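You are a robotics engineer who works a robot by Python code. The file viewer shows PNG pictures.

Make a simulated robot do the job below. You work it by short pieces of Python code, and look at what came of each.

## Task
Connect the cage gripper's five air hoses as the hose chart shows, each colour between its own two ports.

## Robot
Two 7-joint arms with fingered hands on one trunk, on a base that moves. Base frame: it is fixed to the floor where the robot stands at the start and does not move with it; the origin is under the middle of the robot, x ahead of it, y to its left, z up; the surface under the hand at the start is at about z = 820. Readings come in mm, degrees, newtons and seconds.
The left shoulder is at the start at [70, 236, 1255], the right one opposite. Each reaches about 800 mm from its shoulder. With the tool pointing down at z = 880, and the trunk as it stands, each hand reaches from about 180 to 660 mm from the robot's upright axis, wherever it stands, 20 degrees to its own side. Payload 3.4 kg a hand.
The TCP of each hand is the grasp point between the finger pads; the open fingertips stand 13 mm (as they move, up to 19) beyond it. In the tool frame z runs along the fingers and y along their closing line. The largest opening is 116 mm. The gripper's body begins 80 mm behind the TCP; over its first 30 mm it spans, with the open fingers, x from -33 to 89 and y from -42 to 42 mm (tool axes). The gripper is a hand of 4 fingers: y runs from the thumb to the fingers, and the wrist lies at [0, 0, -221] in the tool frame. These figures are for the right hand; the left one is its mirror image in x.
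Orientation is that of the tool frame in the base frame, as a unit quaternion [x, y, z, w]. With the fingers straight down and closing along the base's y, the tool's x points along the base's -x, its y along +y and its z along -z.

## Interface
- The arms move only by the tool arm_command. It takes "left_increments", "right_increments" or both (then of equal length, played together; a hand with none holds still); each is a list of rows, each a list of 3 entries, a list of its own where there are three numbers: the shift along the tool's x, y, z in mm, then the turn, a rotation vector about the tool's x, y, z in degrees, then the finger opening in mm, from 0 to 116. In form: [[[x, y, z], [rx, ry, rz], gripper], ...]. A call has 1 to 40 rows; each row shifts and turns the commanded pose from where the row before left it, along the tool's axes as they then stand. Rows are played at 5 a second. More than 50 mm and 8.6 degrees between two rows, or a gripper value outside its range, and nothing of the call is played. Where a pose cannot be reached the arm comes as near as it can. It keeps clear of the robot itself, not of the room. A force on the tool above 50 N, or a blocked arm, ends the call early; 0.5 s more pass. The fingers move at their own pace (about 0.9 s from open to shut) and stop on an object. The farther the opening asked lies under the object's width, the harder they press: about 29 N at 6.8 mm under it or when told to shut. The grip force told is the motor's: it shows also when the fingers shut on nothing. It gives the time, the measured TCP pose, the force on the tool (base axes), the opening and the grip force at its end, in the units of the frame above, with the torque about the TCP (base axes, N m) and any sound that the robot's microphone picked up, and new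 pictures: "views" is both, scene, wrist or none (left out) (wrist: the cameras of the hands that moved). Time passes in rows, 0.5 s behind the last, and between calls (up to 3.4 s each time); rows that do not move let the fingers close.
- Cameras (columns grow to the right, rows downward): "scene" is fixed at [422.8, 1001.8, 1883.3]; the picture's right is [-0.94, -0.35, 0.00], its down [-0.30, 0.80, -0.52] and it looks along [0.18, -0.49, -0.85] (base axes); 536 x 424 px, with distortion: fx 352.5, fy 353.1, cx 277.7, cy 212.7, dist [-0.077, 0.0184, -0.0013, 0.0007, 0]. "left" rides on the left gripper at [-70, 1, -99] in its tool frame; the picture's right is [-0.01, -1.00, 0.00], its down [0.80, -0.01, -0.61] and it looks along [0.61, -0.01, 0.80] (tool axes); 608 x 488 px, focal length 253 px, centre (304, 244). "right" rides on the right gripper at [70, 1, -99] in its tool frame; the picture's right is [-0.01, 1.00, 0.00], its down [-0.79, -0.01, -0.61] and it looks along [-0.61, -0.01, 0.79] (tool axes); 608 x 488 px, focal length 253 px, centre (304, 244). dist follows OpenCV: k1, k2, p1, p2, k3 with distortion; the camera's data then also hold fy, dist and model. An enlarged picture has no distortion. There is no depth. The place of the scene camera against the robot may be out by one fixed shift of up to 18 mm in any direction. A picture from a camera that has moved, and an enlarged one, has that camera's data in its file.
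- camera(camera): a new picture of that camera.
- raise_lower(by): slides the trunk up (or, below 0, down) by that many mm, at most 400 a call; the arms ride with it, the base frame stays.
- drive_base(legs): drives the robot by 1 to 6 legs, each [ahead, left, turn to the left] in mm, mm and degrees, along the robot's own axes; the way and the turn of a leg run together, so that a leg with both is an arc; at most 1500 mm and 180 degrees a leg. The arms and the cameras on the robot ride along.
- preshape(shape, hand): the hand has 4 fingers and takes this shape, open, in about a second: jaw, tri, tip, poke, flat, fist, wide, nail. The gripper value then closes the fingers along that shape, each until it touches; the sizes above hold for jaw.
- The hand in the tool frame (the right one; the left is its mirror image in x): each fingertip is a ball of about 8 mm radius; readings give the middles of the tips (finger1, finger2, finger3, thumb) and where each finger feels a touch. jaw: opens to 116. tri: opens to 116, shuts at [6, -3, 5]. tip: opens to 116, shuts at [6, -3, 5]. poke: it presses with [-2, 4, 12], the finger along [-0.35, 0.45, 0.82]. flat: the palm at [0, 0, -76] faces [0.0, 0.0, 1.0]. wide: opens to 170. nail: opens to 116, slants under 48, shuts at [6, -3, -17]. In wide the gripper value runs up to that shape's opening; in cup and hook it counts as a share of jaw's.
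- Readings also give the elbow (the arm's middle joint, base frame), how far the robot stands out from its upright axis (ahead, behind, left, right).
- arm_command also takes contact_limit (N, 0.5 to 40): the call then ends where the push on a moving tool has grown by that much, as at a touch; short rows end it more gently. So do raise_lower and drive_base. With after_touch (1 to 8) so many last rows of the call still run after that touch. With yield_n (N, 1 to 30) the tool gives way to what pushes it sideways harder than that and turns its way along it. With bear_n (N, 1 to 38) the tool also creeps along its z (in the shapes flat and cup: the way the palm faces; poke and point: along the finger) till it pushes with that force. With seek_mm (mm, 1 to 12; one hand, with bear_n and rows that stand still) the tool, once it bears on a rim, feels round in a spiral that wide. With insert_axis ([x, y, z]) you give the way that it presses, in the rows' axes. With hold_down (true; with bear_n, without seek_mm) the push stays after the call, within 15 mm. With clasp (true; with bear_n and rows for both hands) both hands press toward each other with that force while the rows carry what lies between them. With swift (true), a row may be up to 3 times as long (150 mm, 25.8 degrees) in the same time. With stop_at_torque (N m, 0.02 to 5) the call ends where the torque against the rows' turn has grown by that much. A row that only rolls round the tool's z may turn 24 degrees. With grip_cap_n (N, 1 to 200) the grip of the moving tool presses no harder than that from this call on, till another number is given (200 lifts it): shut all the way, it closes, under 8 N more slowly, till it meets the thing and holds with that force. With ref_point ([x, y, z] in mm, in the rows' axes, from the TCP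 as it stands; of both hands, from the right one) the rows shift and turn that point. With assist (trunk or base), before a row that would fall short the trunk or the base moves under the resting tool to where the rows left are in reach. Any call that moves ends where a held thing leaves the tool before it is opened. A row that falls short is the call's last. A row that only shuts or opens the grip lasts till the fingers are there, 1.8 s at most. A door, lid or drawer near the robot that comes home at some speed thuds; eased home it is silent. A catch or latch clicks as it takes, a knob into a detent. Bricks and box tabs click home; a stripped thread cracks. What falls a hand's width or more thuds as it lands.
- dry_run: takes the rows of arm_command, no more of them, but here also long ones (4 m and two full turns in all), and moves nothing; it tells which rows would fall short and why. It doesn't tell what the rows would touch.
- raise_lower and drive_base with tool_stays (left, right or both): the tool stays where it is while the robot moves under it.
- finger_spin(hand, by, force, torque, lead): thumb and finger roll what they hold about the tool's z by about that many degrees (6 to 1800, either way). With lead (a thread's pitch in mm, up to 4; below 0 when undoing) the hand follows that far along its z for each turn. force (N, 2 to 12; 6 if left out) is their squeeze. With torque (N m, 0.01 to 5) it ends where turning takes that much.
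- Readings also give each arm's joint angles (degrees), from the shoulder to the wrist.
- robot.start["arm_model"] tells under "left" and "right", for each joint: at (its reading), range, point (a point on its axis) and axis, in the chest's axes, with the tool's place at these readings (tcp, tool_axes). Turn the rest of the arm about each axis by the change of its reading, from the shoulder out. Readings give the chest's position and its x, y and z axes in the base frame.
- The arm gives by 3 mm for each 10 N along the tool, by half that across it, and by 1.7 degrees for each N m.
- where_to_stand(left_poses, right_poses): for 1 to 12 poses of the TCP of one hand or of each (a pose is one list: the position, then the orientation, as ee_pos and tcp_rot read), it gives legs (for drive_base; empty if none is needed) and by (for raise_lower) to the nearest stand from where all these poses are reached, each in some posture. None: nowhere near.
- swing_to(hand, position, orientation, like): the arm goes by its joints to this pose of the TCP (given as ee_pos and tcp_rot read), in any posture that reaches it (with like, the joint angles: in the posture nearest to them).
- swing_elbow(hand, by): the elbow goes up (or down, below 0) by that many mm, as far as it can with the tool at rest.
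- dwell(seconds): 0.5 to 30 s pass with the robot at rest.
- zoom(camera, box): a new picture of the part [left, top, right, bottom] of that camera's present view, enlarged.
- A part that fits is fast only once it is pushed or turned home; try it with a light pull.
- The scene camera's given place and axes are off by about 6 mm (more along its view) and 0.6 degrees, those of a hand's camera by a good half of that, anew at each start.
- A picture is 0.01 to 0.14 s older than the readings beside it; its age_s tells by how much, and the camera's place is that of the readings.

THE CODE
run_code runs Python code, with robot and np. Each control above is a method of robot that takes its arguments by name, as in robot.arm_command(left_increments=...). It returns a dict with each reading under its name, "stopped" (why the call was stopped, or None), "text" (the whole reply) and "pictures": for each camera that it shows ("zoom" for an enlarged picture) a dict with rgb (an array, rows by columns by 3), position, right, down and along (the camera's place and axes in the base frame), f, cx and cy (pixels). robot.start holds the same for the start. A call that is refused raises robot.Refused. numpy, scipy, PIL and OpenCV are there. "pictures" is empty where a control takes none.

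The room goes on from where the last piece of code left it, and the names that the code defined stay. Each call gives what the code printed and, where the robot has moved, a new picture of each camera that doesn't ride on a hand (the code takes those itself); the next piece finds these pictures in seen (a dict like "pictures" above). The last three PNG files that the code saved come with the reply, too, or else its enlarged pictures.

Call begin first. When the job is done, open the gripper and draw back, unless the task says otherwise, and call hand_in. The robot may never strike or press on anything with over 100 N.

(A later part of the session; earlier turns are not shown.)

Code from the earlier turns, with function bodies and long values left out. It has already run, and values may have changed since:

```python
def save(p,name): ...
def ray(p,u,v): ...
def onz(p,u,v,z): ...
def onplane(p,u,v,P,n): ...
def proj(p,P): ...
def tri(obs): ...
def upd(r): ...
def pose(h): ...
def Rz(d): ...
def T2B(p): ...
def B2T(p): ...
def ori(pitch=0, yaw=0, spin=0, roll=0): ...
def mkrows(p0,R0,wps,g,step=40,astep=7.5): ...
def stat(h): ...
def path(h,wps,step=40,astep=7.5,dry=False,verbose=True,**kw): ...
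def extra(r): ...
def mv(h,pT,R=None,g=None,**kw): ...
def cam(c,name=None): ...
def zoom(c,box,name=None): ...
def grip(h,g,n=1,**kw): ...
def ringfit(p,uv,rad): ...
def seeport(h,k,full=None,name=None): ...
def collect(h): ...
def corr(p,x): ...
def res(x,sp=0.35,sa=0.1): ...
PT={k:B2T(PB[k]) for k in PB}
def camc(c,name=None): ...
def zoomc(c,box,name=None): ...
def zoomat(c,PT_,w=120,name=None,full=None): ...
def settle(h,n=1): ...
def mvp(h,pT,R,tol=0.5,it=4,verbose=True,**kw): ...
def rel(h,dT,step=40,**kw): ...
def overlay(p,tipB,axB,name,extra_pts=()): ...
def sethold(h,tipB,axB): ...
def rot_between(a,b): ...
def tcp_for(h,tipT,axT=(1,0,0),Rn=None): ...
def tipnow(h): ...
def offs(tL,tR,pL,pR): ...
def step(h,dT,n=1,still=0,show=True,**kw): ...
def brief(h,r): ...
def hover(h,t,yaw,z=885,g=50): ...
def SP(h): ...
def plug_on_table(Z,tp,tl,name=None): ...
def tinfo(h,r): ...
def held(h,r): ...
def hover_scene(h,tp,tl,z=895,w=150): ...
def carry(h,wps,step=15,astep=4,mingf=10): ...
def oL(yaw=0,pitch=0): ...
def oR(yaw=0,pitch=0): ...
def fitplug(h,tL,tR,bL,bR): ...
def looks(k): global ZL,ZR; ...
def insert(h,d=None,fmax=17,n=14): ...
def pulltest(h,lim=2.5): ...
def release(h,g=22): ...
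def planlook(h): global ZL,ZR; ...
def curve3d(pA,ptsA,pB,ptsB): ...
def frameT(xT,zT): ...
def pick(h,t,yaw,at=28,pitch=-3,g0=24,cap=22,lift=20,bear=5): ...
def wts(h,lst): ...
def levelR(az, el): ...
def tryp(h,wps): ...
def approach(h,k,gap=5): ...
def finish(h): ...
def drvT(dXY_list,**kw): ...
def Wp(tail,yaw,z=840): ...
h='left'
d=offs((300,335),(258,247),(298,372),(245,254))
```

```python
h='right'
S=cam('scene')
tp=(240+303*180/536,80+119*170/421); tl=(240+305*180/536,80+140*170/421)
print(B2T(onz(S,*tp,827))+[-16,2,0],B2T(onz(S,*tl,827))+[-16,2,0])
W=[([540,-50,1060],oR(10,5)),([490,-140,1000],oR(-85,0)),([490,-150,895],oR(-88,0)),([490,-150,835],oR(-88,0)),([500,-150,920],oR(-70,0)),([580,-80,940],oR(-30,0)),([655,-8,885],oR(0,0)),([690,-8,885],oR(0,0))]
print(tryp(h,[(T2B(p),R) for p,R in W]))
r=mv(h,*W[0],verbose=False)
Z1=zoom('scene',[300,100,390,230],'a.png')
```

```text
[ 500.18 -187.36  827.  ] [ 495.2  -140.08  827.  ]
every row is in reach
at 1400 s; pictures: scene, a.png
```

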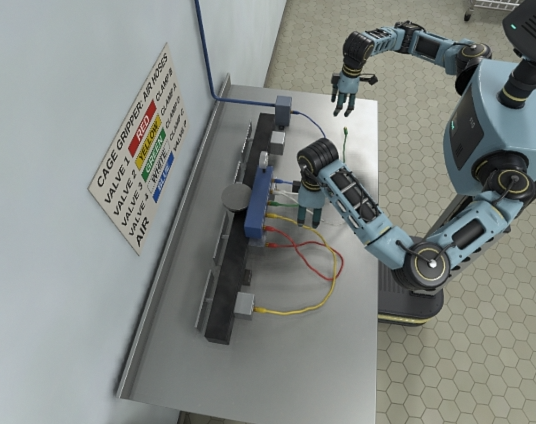

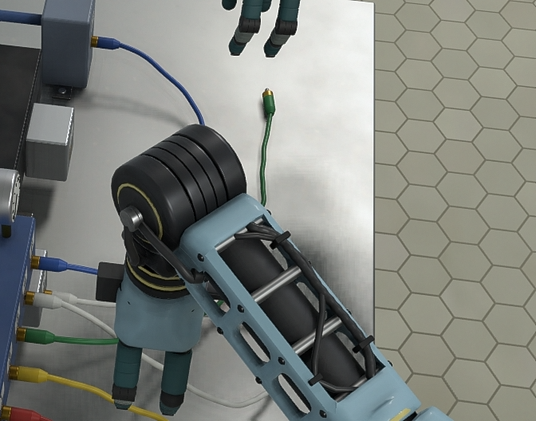

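```python
r=mv(h,[495,-140,1000],oR(-82,0),verbose=False)
p,R=hover(h,[500,-187],-82,z=895)
r=mv(h,p,R); 
print(tryp('left',[(T2B([600,300,1080]),oL(-40,10)),(T2B([610,175,1015]),oL(-72,16))]))
r=mv('left',[600,300,1080],oL(-40,10),verbose=False); r=mv('left',[610,175,1015],oL(-72,16))
settle(h)
F=camc(h,'a.png')
Z=zoomat(h,[498,-165,827],150,'b.png',F)
FL=camc('left','c.png')
```

```text
right T [ 495.51 -148.98  891.2 ] gap 49.9 gf 0.1 F_T [ 0.31  0.03 -0.1 ] tq [-0.01  0.01  0.01] j [ 39.  70. -58. 116.  68. -82.  35.] stop None t 1404.0
   err [ 0.8   0.39 -3.8 ] ang 0.09
   > right joints allow a turn about the tool's z of: [140.0, -210.0]
every row is in reach
left T [ 608.39  174.37 1015.9 ] gap 49.9 gf 0.1 F_T [-0.2   0.04  0.1 ] tq [ 0.02 -0.05  0.02] j [  73.   27.  -72.   92.   78.  -84. -100.] stop None t 1407.5
   err [-1.61 -0.63  0.9 ] ang 0.6
   > left joints allow a turn about the tool's z of: [70.0, -290.0]
at 1408 s; pictures: scene, a.png, b.png, c.png
```

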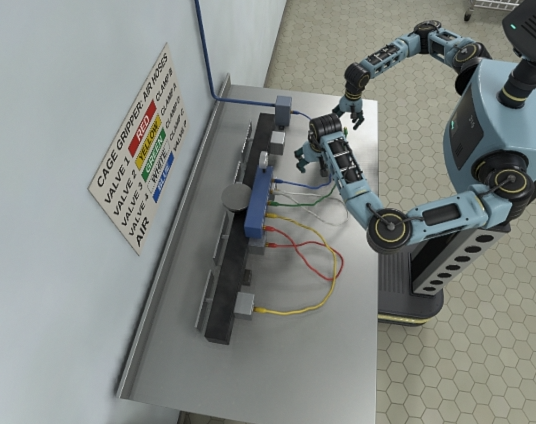

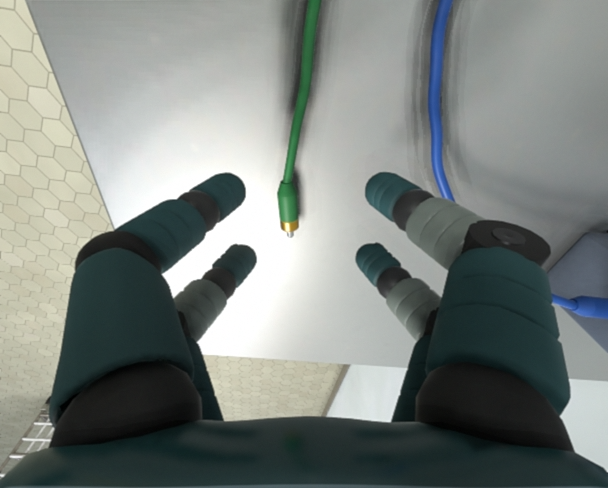

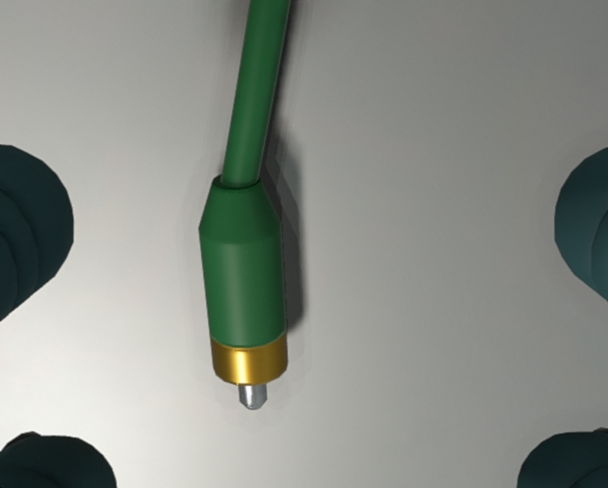

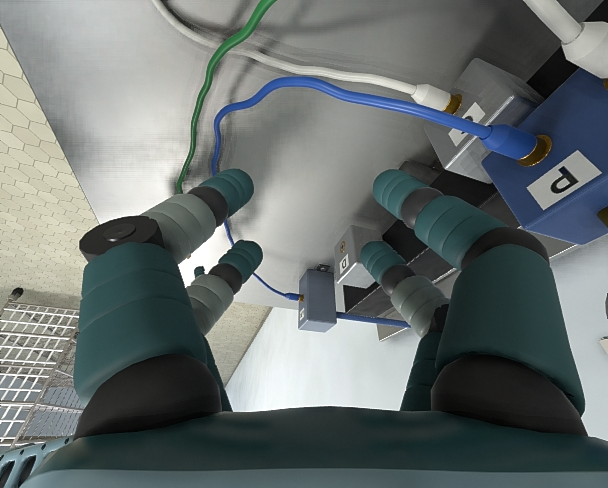

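```python
t,yaw=plug_on_table(Z,(253,404),(236,181))
print(B2T(onz(Z,250,100,826)),B2T(onz(Z,268,5,826)))
ok=pick(h,t,yaw-4,at=29,pitch=-1.5,g0=24,cap=22,lift=20); print(ok)
F=camc(h,'a.png')
Z=zoomc(h,[220,140,390,310],'b.png')
```

```text
tip [ 492.23 -198.5   827.4 ] len 44.579122804739875 yaw -80.83963251884435
[ 486.11 -141.45  826.  ] [ 487.4  -126.99  826.  ]
right T [ 486.24 -152.09  846.1 ] gap 21.9 gf 0.0 F_T [ 0.08  0.39 -0.4 ] tq [ 0.06 -0.01 -0.01] j [ 36.  69. -63. 112.  66. -73.  36.] stop None t 1411.6
   err [-1.79 -0.57  0.1 ] 0.45 iters 3
[ 487.11 -150.44  833.6 ] F [0.1  0.03 3.02] gf 0.0 [] None
     [None, [-23.0, 20.8, 12.8], [-22.3, -20.7, 13.8], None] [[18.5, 20.1, 4.7], [-18.6, 20.2, 3.9], [-19.0, -20.2, 3.7], [19.0, -20.1, 5.6]] 22.3
[ 486.99 -150.51  834.  ] F [-0.34 -0.83  4.66] gf 22.1 [] None
     [None, [-19.4, 7.5, 5.1], [-18.7, -6.0, 5.8], [14.2, -7.0, 13.9]] [[19.2, 8.6, 4.9], [-19.3, 13.6, 4.9], [-19.0, -10.0, 3.7], [18.4, -5.6, 5.6]] 0.0
[ 487.14 -151.26  851.5 ] F [-0.11  0.01 -0.11] gf 21.8 [] None
     [None, [-17.6, 7.5, 6.1], [-17.8, -4.5, 5.3], None] [[19.2, 8.6, 4.9], [-19.3, 13.6, 4.9], [-19.0, -10.0, 3.7], [18.4, -5.6, 5.6]] 0.0
True
at 1418 s; pictures: scene, a.png, b.png
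```

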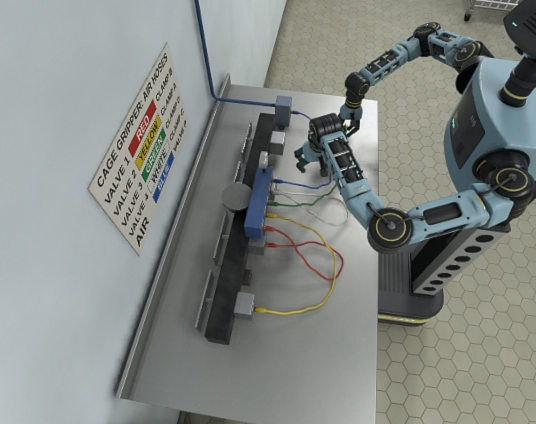

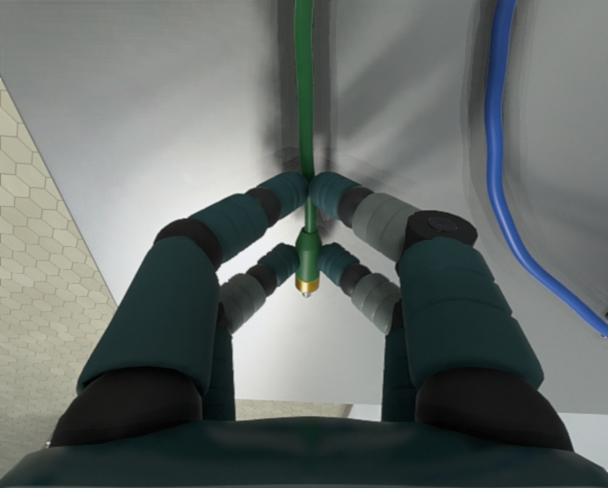

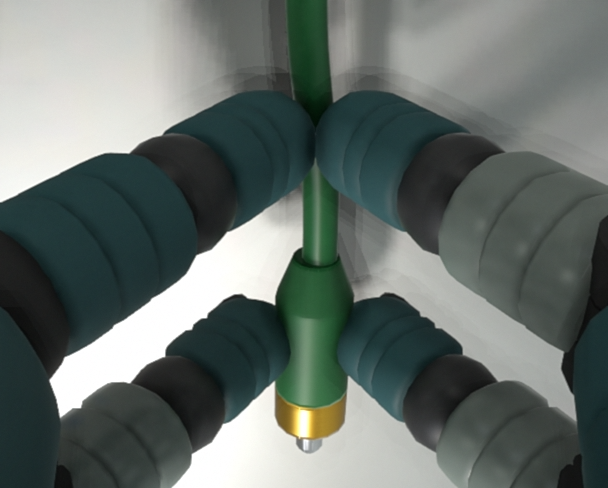

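```python
ok=carry(h,[([495,-140,900],oR(-75,0)),([545,-95,915],oR(-50,0)),([605,-40,905],oR(-22,0)),([650,-8,887],oR(0,0))],mingf=3,step=20,astep=5)
print(ok)
settle(h,2)
planlook(h)
```

```text
[ 495.02 -138.95  900.9 ] F [ 0.37 -0.18 -0.5 ] gf 21.9 [] None
     [None, [-18.2, 8.2, 4.5], [-19.1, -5.5, 4.8], None] [[19.2, 8.6, 4.9], [-19.3, 13.6, 4.9], [-19.0, -10.0, 3.7], [18.4, -5.6, 5.6]] 0.0
[544.99 -96.14 914.6 ] F [-0.35  1.2  -1.1 ] gf 21.8 [] None
     [None, [-17.9, 8.9, 5.8], [-19.2, -5.0, 5.9], None] [[19.2, 8.6, 4.9], [-19.3, 13.6, 4.9], [-19.0, -10.0, 3.7], [18.4, -5.6, 5.6]] 0.0
[604.48 -40.56 903.9 ] F [ 0.1  -0.02 -0.5 ] gf 22.3 [] None
     [None, [-17.4, 8.6, 6.1], [-18.6, -4.6, 6.0], None] [[19.2, 8.6, 4.9], [-19.3, 13.6, 4.9], [-19.0, -10.0, 3.7], [18.4, -5.6, 5.6]] 0.0
[650.85  -7.31 889.  ] F [ 0.32  0.54 -0.2 ] gf 22.4 [] None
     [None, [-17.4, 8.3, 5.4], [-19.5, -4.5, 6.3], None] [[19.2, 8.6, 4.9], [-19.3, 13.6, 4.9], [-19.0, -10.0, 3.7], [18.4, -5.6, 5.6]] 0.0
True
at 1425 s; pictures: scene, a.png, b.png
```

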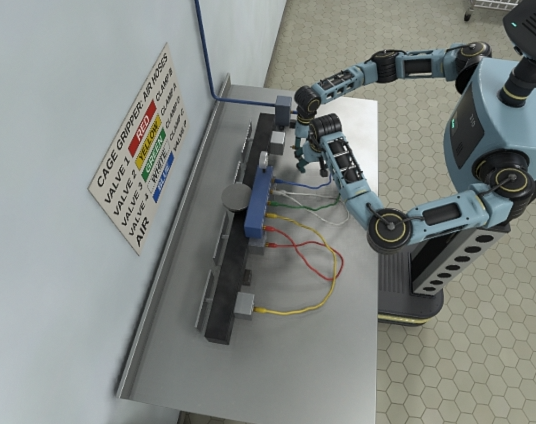

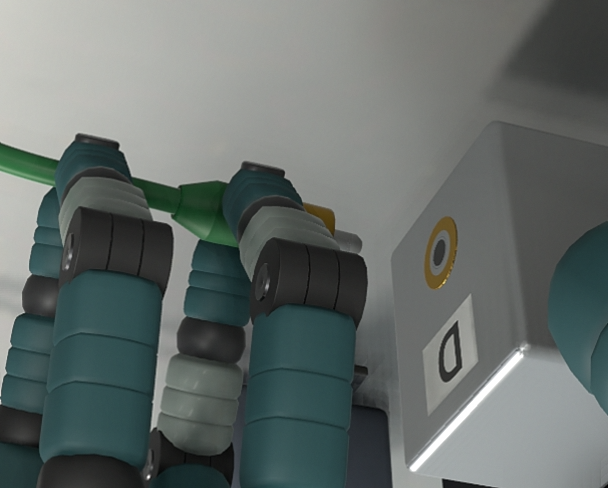

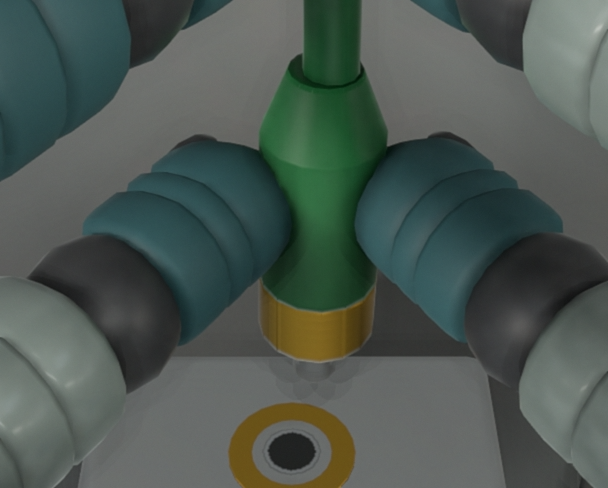

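```python
fitplug(h,(360,245),(313,372),(176,202),(328,76))
approach(h,'D',gap=5)
```

```text
tip [698.31  -5.56 879.93] [0.41, 0.41] tail [653.06  -4.3  879.61] [0.52, 0.52] ax [ 1.   -0.03  0.01] len 45.26294037578383
hold (array([-48.43,   1.18,   8.67]), array([-1.  , -0.03, -0.01]))
[667.6  -11.74 884.  ] F [ 0.13  0.33 -0.84] gf 22.1 [] None
     [None, [-17.8, 7.9, 6.1], [-18.9, -5.1, 6.4], None] [[19.2, 8.6, 4.9], [-19.3, 13.6, 4.9], [-19.0, -10.0, 3.7], [18.4, -5.6, 5.6]] 0.0
(array([715.91,  -9.13, 875.05]), array([ 1.  , -0.  ,  0.01]))
at 1427 s; pictures: scene, a.png, b.png
```

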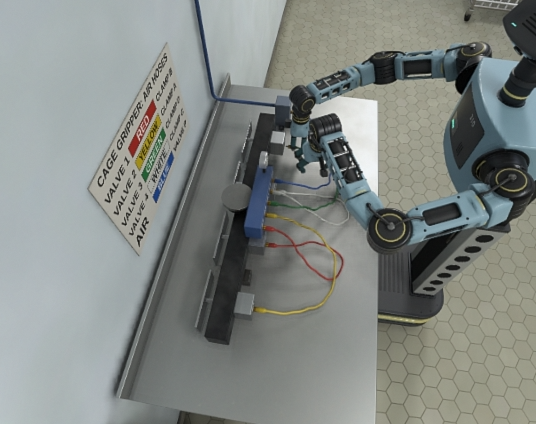

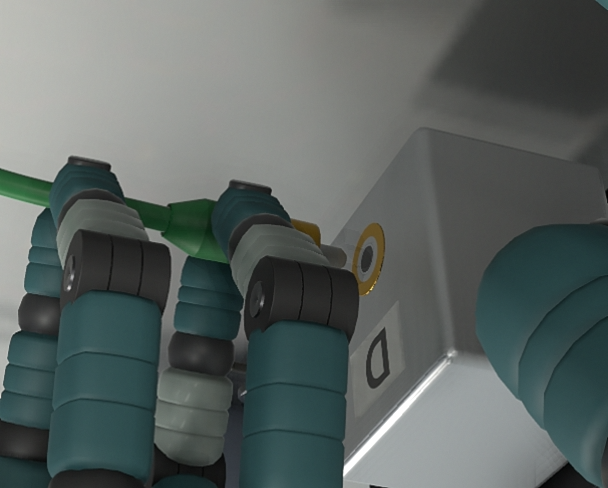

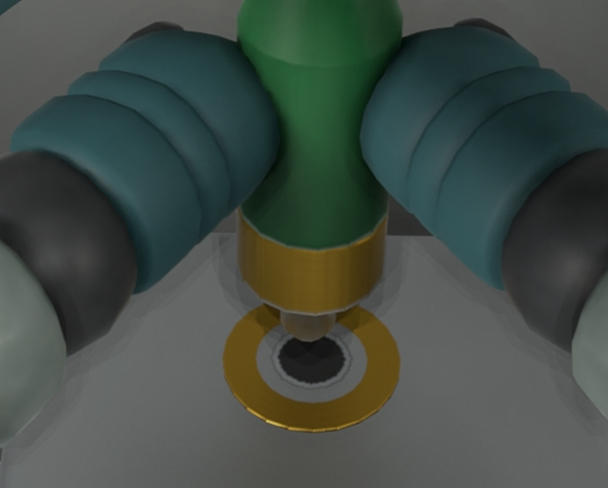

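```python
d=offs((345,259),(307,329),(367,259),(311,359))
if abs(d[1])<2.5 and abs(d[2])<2.5:
    ok=insert(h,d); print(ok)
    looks('D')
```

```text
tip [714.23  -8.23 876.18] [0.03, 0.03] port [719.78  -7.66 875.2 ] [0.02, 0.02] port-tip [ 5.55  0.57 -0.98]
[668.21 -10.34 882.6 ] F [-0.16  0.39 -0.11] gf 21.3 [] None
[670.65  -9.44 882.4 ] F [-0.15  0.05 -0.34] gf 18.1 [] None
[672.74  -8.76 883.1 ] F [-0.56  0.09  0.15] gf 11.2 [] None
[674.1   -9.57 883.6 ] F [-2.79  0.03  0.83] gf 12.3 [] None
[675.69 -10.73 883.6 ] F [-5.21  0.18  0.56] gf 5.0 [] None
[676.83 -10.67 884.2 ] F [-7.03  0.18  0.91] gf 4.9 [] None
[678.66  -8.82 883.2 ] F [-9.82 -0.51  0.68] gf 5.0 [] None
[679.14  -9.43 883.6 ] F [-11.83  -0.19   1.01] gf 5.2 [] None
[681.44  -9.21 883.6 ] F [-9.51 -0.57  1.68] gf 4.5 ['heard: snap'] None
SNAP after 13.80266562053555
True
at 1438 s; pictures: scene, a.png, b.png
```

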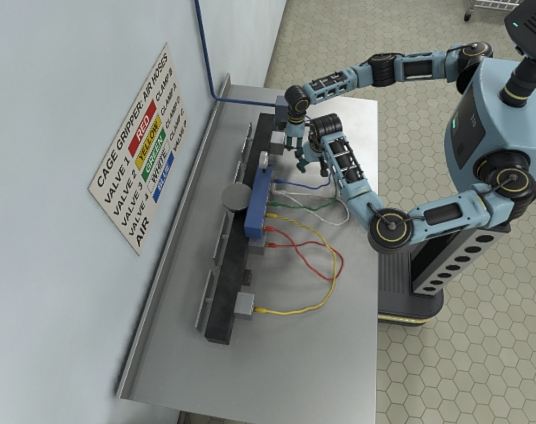

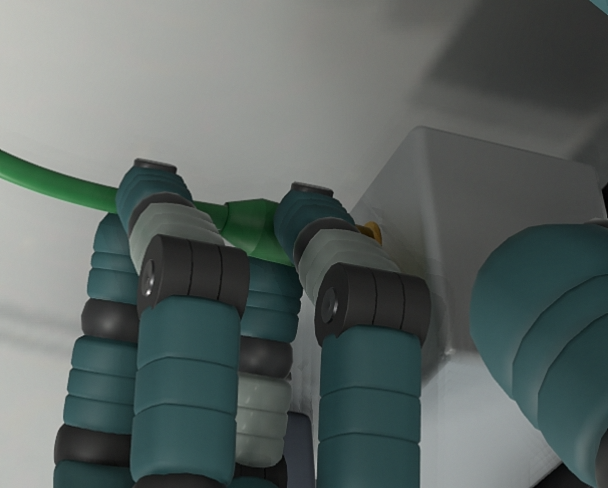

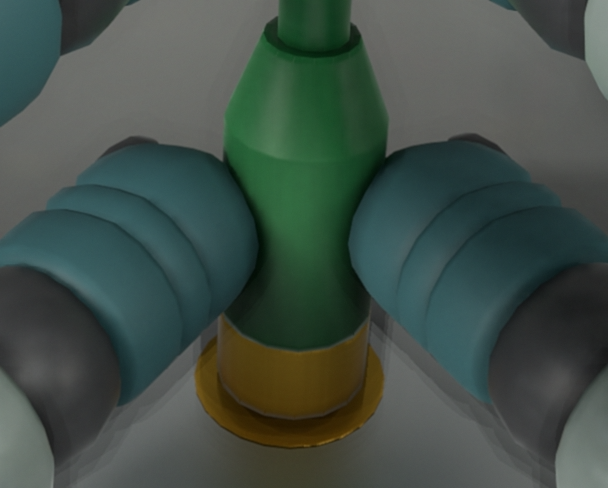

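```python
print(finish(h))
release(h,24)
r=mv(h,[560,-120,1030],oR(0,0),g=50)
ZL=zoomat('left',PT['D']+[-16,0,0],101,'a.png')
Z1=zoom('scene',[240,80,420,250],'b.png')
```

```text
pulled [ 2.45 -1.14  1.97]
pushed [-12.58  -0.09   1.79]
[680.97  -9.52 885.  ] F [-4.54 -2.09  2.3 ] gf 5.0 [] None
True
[681.22  -9.78 885.1 ] F [-0.54  0.07 -0.05] gf 0.0 [] None
     None [[18.6, 20.2, 4.9], [-19.0, 20.5, 4.8], [-18.8, -20.0, 4.3], [19.2, -20.2, 3.6]] 24.7
[681.92  -8.91 908.2 ] F [-1.26 -0.14  0.  ] gf 0.1 [] None
[642.63 -10.34 946.5 ] F [0.18 0.37 0.3 ] gf 0.1 [] None
right T [ 560.45 -119.74 1032.4 ] gap 50.1 gf 0.1 F_T [ 0.06 -0.22  0.3 ] tq [ 0.01 -0.03  0.02] j [  62.   58.  -56.  107.   79. -103.  -47.] stop None t 1452.9
   err [0.45 0.26 2.4 ] ang 0.64
   > right joints allow a turn about the tool's z of: [220.0, -120.0]
at 1453 s; pictures: scene, a.png, b.png
```

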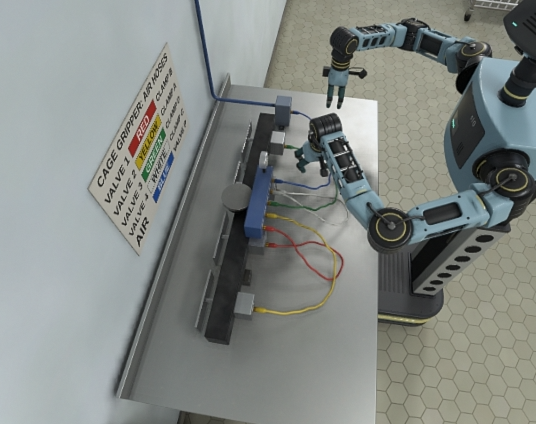

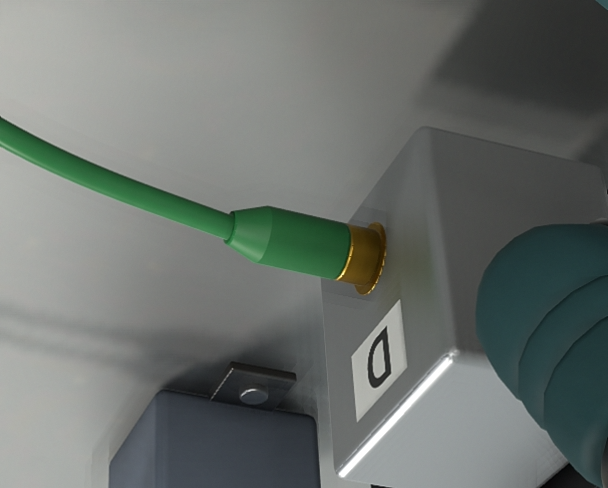

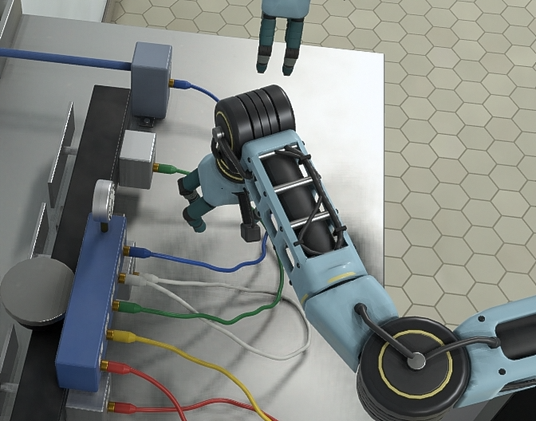

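```python
h='left'
W=[([600,300,1090],oL(-80,5)),([720,400,1060],oL(-90,0))]
print(tryp(h,[(T2B(p),R) for p,R in W]))
r=mv(h,*W[0],g=70,verbose=False); r=mv(h,*W[1]); settle(h)
F=camc(h,'a.png')
Za=zoomat(h,[715,240,955],101,'b.png',F)
Zb=zoomat(h,[715,350,955],130,'c.png',F)
```

```text
every row is in reach
left T [ 720.19  400.45 1061.5 ] gap 69.6 gf 0.2 F_T [-0.29  0.06  0.  ] tq [ 0.01 -0.01 -0.01] j [  86.   27.  -73.   50.   77. -100. -158.] stop None t 1455.8
   err [0.19 0.45 1.5 ] ang 0.72
   > left joints allow a turn about the tool's z of: [10.0, -330.0]
at 1456 s; pictures: scene, a.png, b.png, c.png
```

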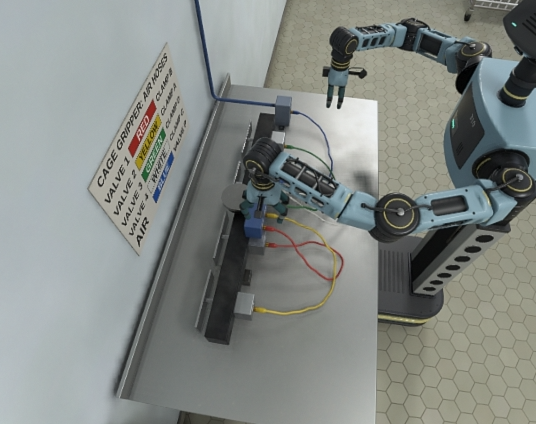

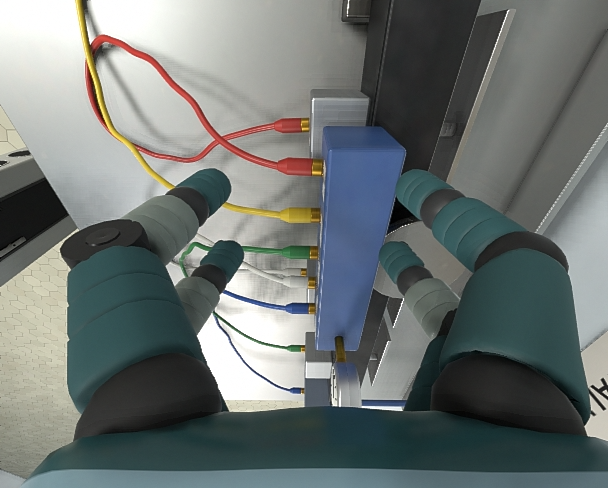

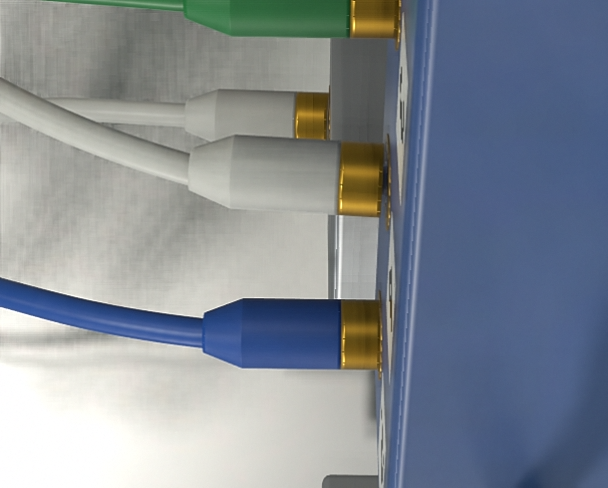

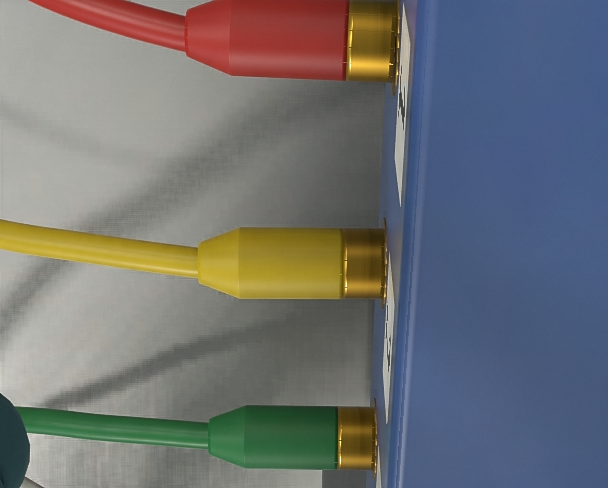

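```python
from PIL import Image
ims=[]
for k in ['B','1','2','3','4','P','C','D','AIR']:
    Zk=zoomat(h,PT[k]+[-8,0,0],60,None,F)
    im=Image.fromarray(Zk['rgb']).resize((405,325))
    from PIL import ImageDraw
    ImageDraw.Draw(im).text((5,5),k,fill=(255,0,255))
    ims.append(im)
M=Image.new('RGB',(405*3,325*3))
for i,im in enumerate(ims): M.paste(im,((i%3)*405,(i//3)*325))
M.save('a.png')
```

```text
at 1456 s; pictures: a.png
```

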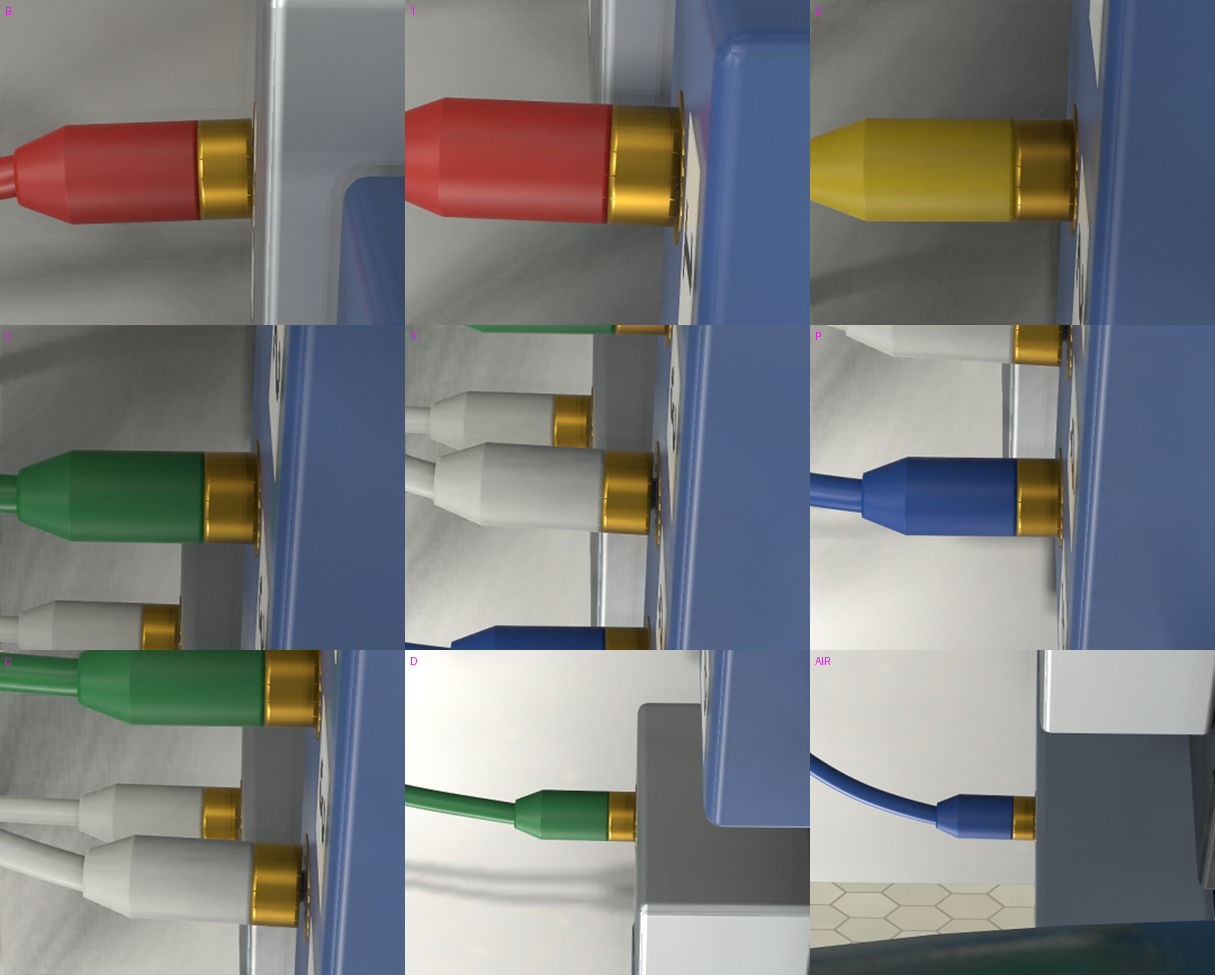

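```python
h='left'
r=mv(h,[640,330,1085],oL(-40,0),g=21,verbose=False)
r=mv(h,[680,259.6,1030],oL(0,0),g=21,verbose=False)
mvp(h,[689,260.5,992],oL(0,0),tol=0.8,it=3,step=15)
r=mv('right',[560,-50,1070],oR(50,10),g=50,verbose=False); r=mv('right',[650,50,1010],oR(76,22))
ZL=zoomat('left',PT['4']+[-25,0,0],130,'a.png')
ZR=zoomat('right',PT['4']+[-25,0,10],130,'b.png')
```

```text
left T [689.31 260.   993.  ] gap 20.7 gf 0.1 F_T [ 0.1  -0.02  0.5 ] tq [-0.01  0.    0.  ] j [ 77.  16. -74.  59.  73. -94. -50.] stop None t 1463.2
   err [ 0.31 -0.5   1.  ] 0.12 iters 2
right T [ 649.49   50.28 1010.4 ] gap 50.1 gf 0.1 F_T [-0.31  0.48 -0.3 ] tq [-0.06 -0.05 -0.02] j [  64.   34.  -60.   87.   79.  -84. -121.] stop None t 1466.5
   err [-0.51  0.28  0.4 ] ang 0.36
   > right joints allow a turn about the tool's z of: [300.0, -50.0]
at 1467 s; pictures: scene, a.png, b.png
```

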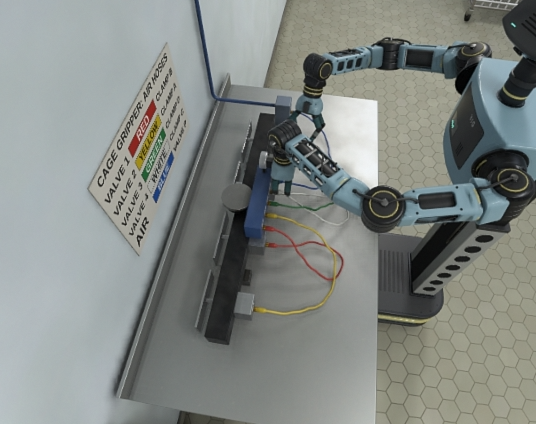

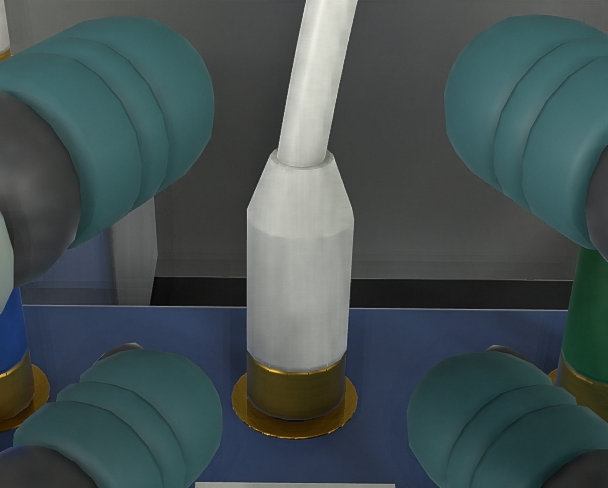

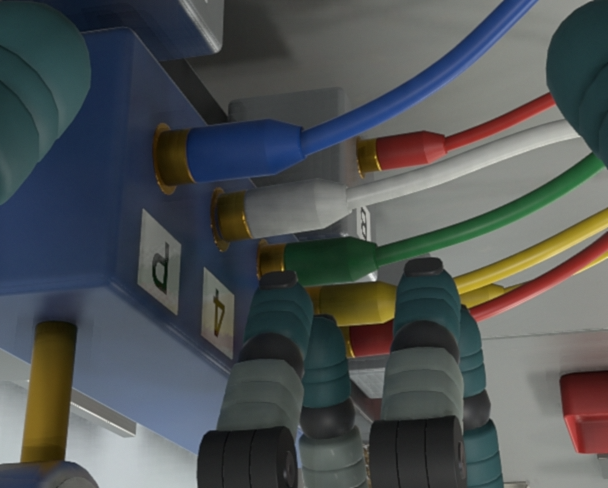

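```python
q,e=tri([(ZL,295,400),(ZR,221,219)]); tl,e2=tri([(ZL,302,160),(ZR,348,196)])
q=B2T(q); tl=B2T(tl); print(q,e,tl,e2)
mid=(q+tl)/2
r=mv(h,[689,mid[1],mid[2]+5.0],oL(0,0),step=6,contact_limit=4)
mvp(h,[689,mid[1],mid[2]+4.5],oL(0,0),tol=0.7,it=2,step=4)
r=grip(h,0,6,grip_cap_n=22); tinfo(h,r)
looks('4')
```

```text
[729.75 258.74 955.74] [0.46, 0.46] [693.22 259.05 952.6 ] [0.65, 0.65]
left T [688.83 257.76 958.7 ] gap 20.7 gf 0.0 F_T [0.43 0.11 1.3 ] tq [-0.01  0.02  0.02] j [ 74.  16. -75.  58.  71. -91. -50.] stop None t 1468.3
   err [-0.17 -1.14 -0.47] ang 0.12
   > left joints allow a turn about the tool's z of: [120.0, -230.0]
left T [689.67 259.31 958.9 ] gap 20.7 gf 0.1 F_T [-0.57  0.22  0.7 ] tq [-0.   -0.01 -0.01] j [ 74.  16. -75.  58.  71. -91. -50.] stop None t 1469.0
   err [0.67 0.42 0.23] 0.12 iters 1
[689.6  259.43 958.8 ] F [-0.09  0.1   0.25] gf 21.9 [] None
     [None, [18.8, 8.0, 4.7], [19.3, -4.9, 5.0], None] [[-19.3, 5.5, 7.0], [19.2, 13.0, 3.8], [18.7, -10.0, 4.8], [-19.1, -3.1, 5.7]] 0.0
at 1471 s; pictures: scene, a.png, b.png
```

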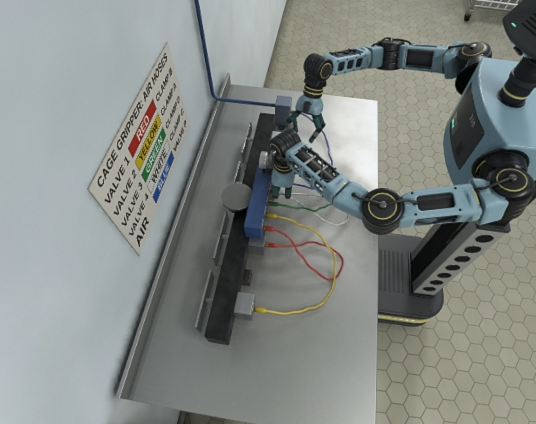

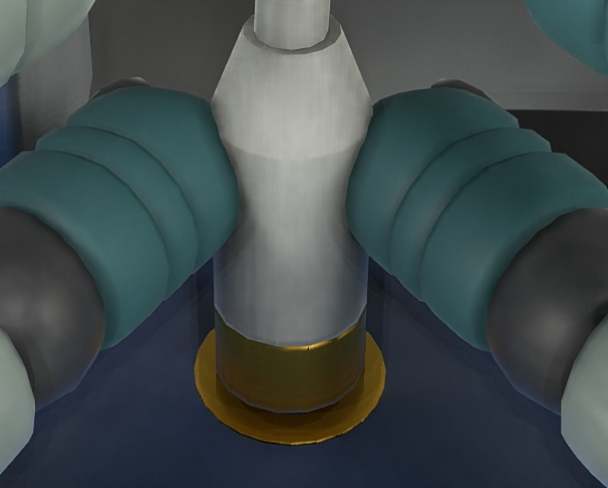

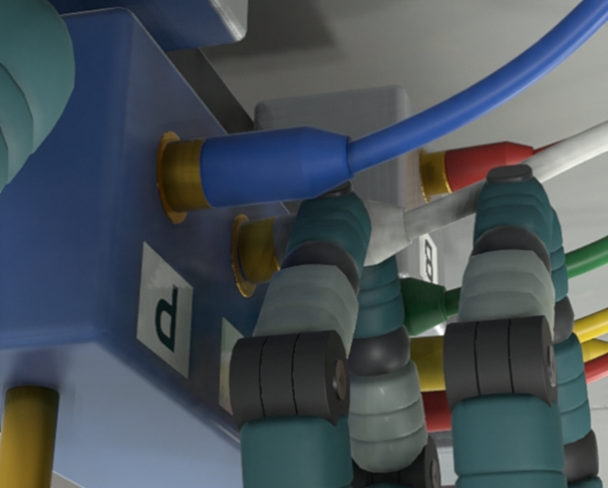

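```python
r=step(h,[0,0,1.6],1,2,show=False); f,s=brief(h,r)
for i in range(10):
    lat=np.clip(f[1:]*0.3,-0.6,0.6)*(np.abs(f[1:])>1.2)
    r=step(h,[1.3,lat[0],lat[1]],1,2,show=False); f,s=brief(h,r)
    if f[0]<-13 or not held(h,r): break
tinfo(h,r)
looks('4')
```

```text
[688.55 260.27 959.9 ] F [ 0.69  0.08 -0.91] gf 22.2 [] None
[688.46 260.8  960.3 ] F [-1.11  0.51 -0.82] gf 22.3 [] None
[688.78 260.84 960.3 ] F [-6.07  0.74 -0.39] gf 21.7 [] None
[688.94 260.19 961.3 ] F [-8.61  1.45 -0.88] gf 22.4 [] None
[689.93 260.48 959.7 ] F [-11.13   1.51  -1.1 ] gf 21.5 [] None
[690.31 260.81 959.7 ] F [-13.88   0.96  -0.71] gf 22.5 [] None
[690.31 260.81 959.7 ] F [-13.88   0.96  -0.71] gf 22.5 [] None
     [None, [18.4, 7.3, 5.3], [18.8, -6.2, 3.8], None] [[-19.3, 5.5, 7.0], [19.2, 13.0, 3.8], [18.7, -10.0, 4.8], [-19.1, -3.1, 5.7]] 0.0
at 1476 s; pictures: scene, a.png, b.png
```

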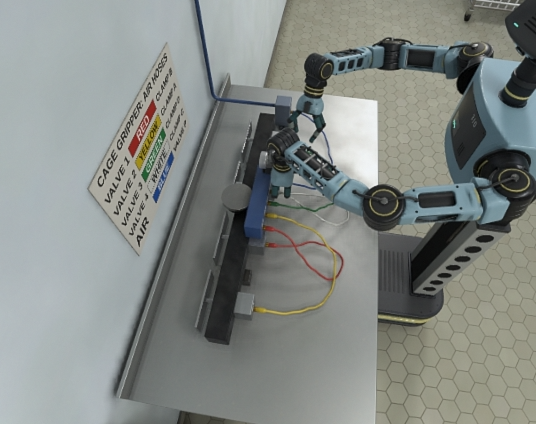

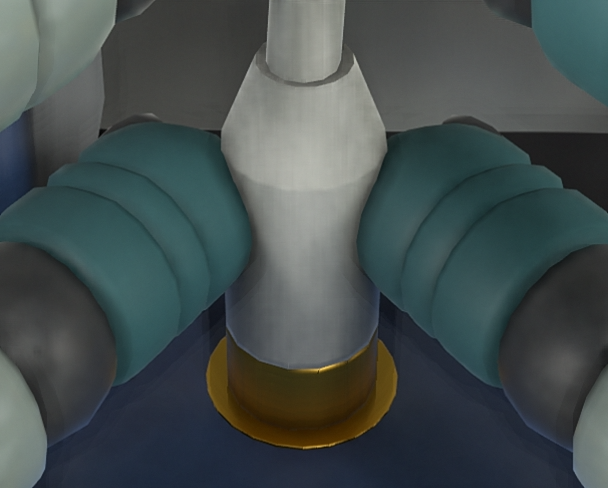

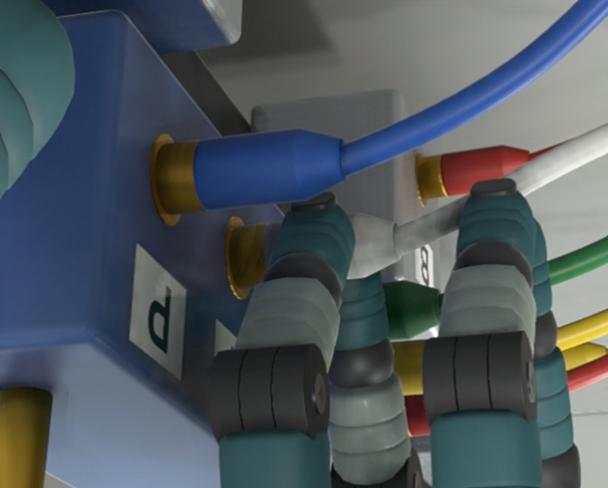

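```python
for i in range(10):
    r=step(h,[-1.0,0,0],1,2,show=False); f=B2T(r[h+'_mean force'])
    if f[0]>1.2: break
print('pulled',f)
for i in range(10):
    r=step(h,[1.3,0,0],1,2,show=False); f=B2T(r[h+'_mean force'])
    if f[0]<-11: break
print('pushed',f)
r=step(h,[-3,0,0],2,2,show=False); brief(h,r)
release(h,21)
W=[([640,330,1085],oL(-40,0)),([720,400,1060],oL(-88,0))]
r=mv(h,*W[0],g=70,verbose=False); r=mv(h,*W[1]); settle(h)
F=camc(h)
def sheet(c,F,keys,name,w=60):
    ims=[]
    for k in keys:
        Zk=zoomat(c,PT[k]+[-8,0,0],w,None,F)
        im=Image.fromarray(Zk['rgb']).resize((405,325)); ImageDraw.Draw(im).text((5,5),k,fill=(255,0,255)); ims.append(im)
    M=Image.new('RGB',(405*3,325*((len(ims)+2)//3)))
    for i,im in enumerate(ims): M.paste(im,((i%3)*405,(i//3)*325))
    M.save(name)
sheet(h,F,['B','1','2','3','4','P','C','D','AIR'],'a.png')
```

```text
pulled [ 3.75 -0.13 -0.73]
pushed [-12.12   0.39   0.92]
[690.88 261.1  962.6 ] F [-9.09 -0.06  0.11] gf 21.9 [] None
[691.63 261.75 960.2 ] F [-1.15 -0.32  0.3 ] gf 0.1 [] None
     None [[-18.9, 17.9, 5.5], [19.5, 18.6, 4.7], [19.6, -19.5, 4.9], [-18.8, -19.3, 5.2]] 20.9
[690.17 260.64 984.4 ] F [-0.5 -0.4 -0.9] gf 0.0 [] None
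[ 650.16  259.67 1025.8 ] F [-0.28 -0.35  0.3 ] gf 0.0 [] None
left T [ 721.01  399.04 1062.  ] gap 70.1 gf 0.2 F_T [-1.08  0.23  0.1 ] tq [-0.01  0.   -0.01] j [  85.   27.  -72.   51.   76.  -99. -156.] stop None t 1496.0
   err [ 1.01 -0.96  2.  ] ang 0.26
   > left joints allow a turn about the tool's z of: [10.0, -330.0]
at 1496 s; pictures: scene, a.png
```

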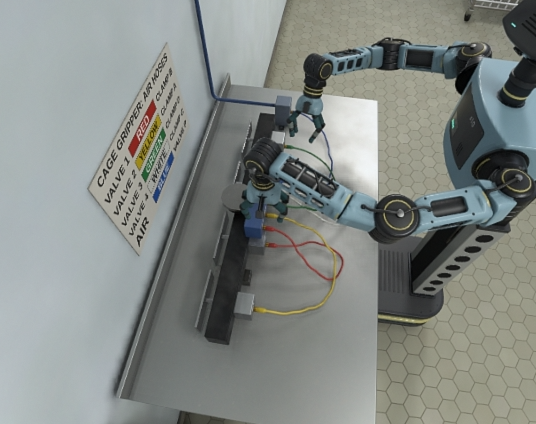

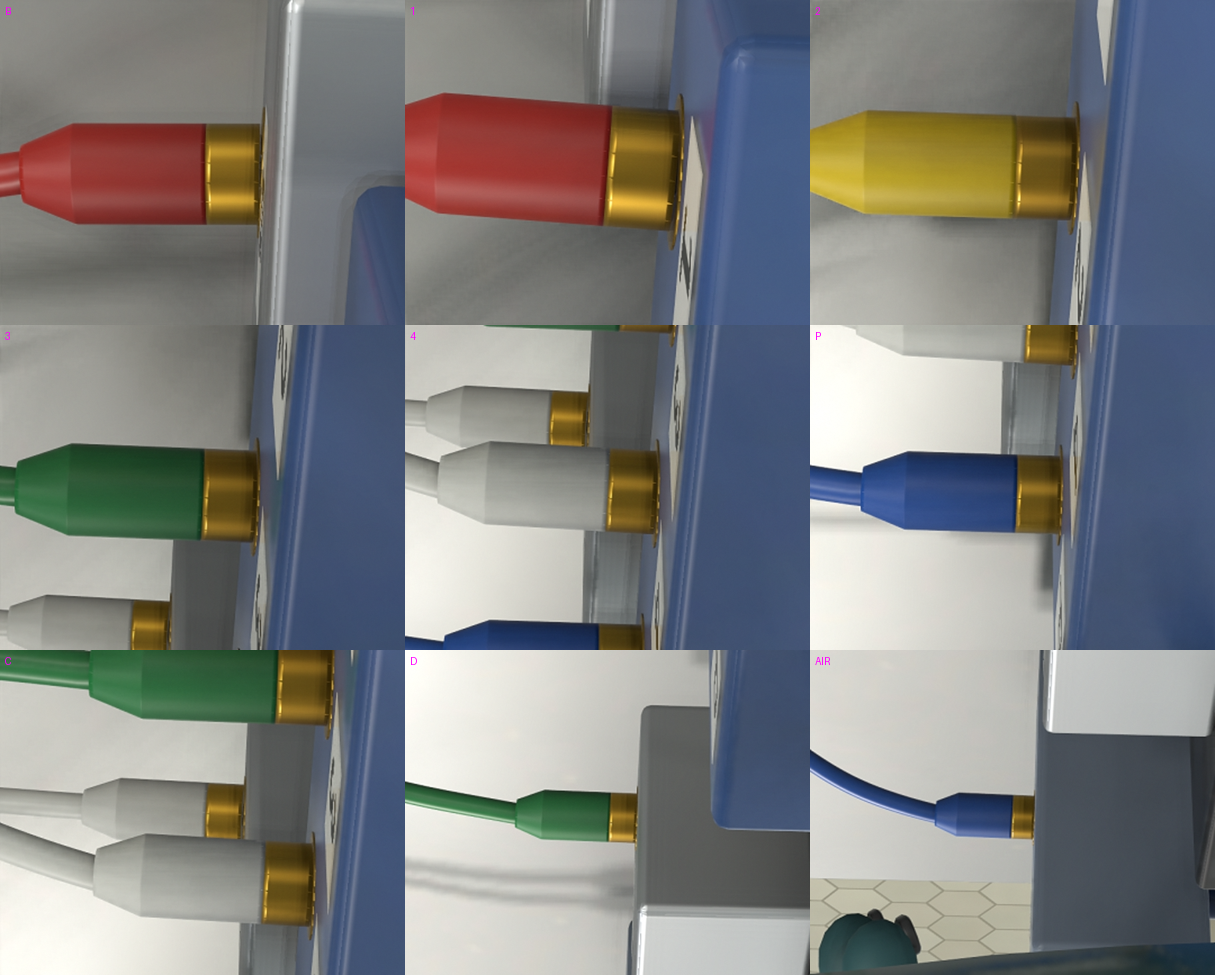

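```python
W=[([705,600,1040],oL(-65,0))]
print(tryp(h,[(T2B(p),R) for p,R in W]))
r=mv(h,*W[0]); settle(h)
F=camc(h)
Zk=zoomat(h,PT['A']+[-12,0,0],90,'a.png',F)
r=upd(robot.dwell(seconds=20))
r=mv(h,[720,400,1060],oL(-88,0),verbose=False); settle(h)
F=camc(h)
sheet(h,F,['B','1','2','3','4','P','C','D','AIR'],'b.png')
```

```text
every row is in reach
left T [ 704.86  600.2  1038.6 ] gap 70.1 gf 0.0 F_T [-0.51 -1.42  0.  ] tq [ 0.03 -0.03  0.01] j [  86.   40.  -75.   34.   78.  -94. -161.] stop None t 1498.7
   err [-0.14  0.2  -1.4 ] ang 0.33
   > left joints allow a turn about the tool's z of: [10.0, -330.0]
at 1522 s; pictures: scene, a.png, b.png
```

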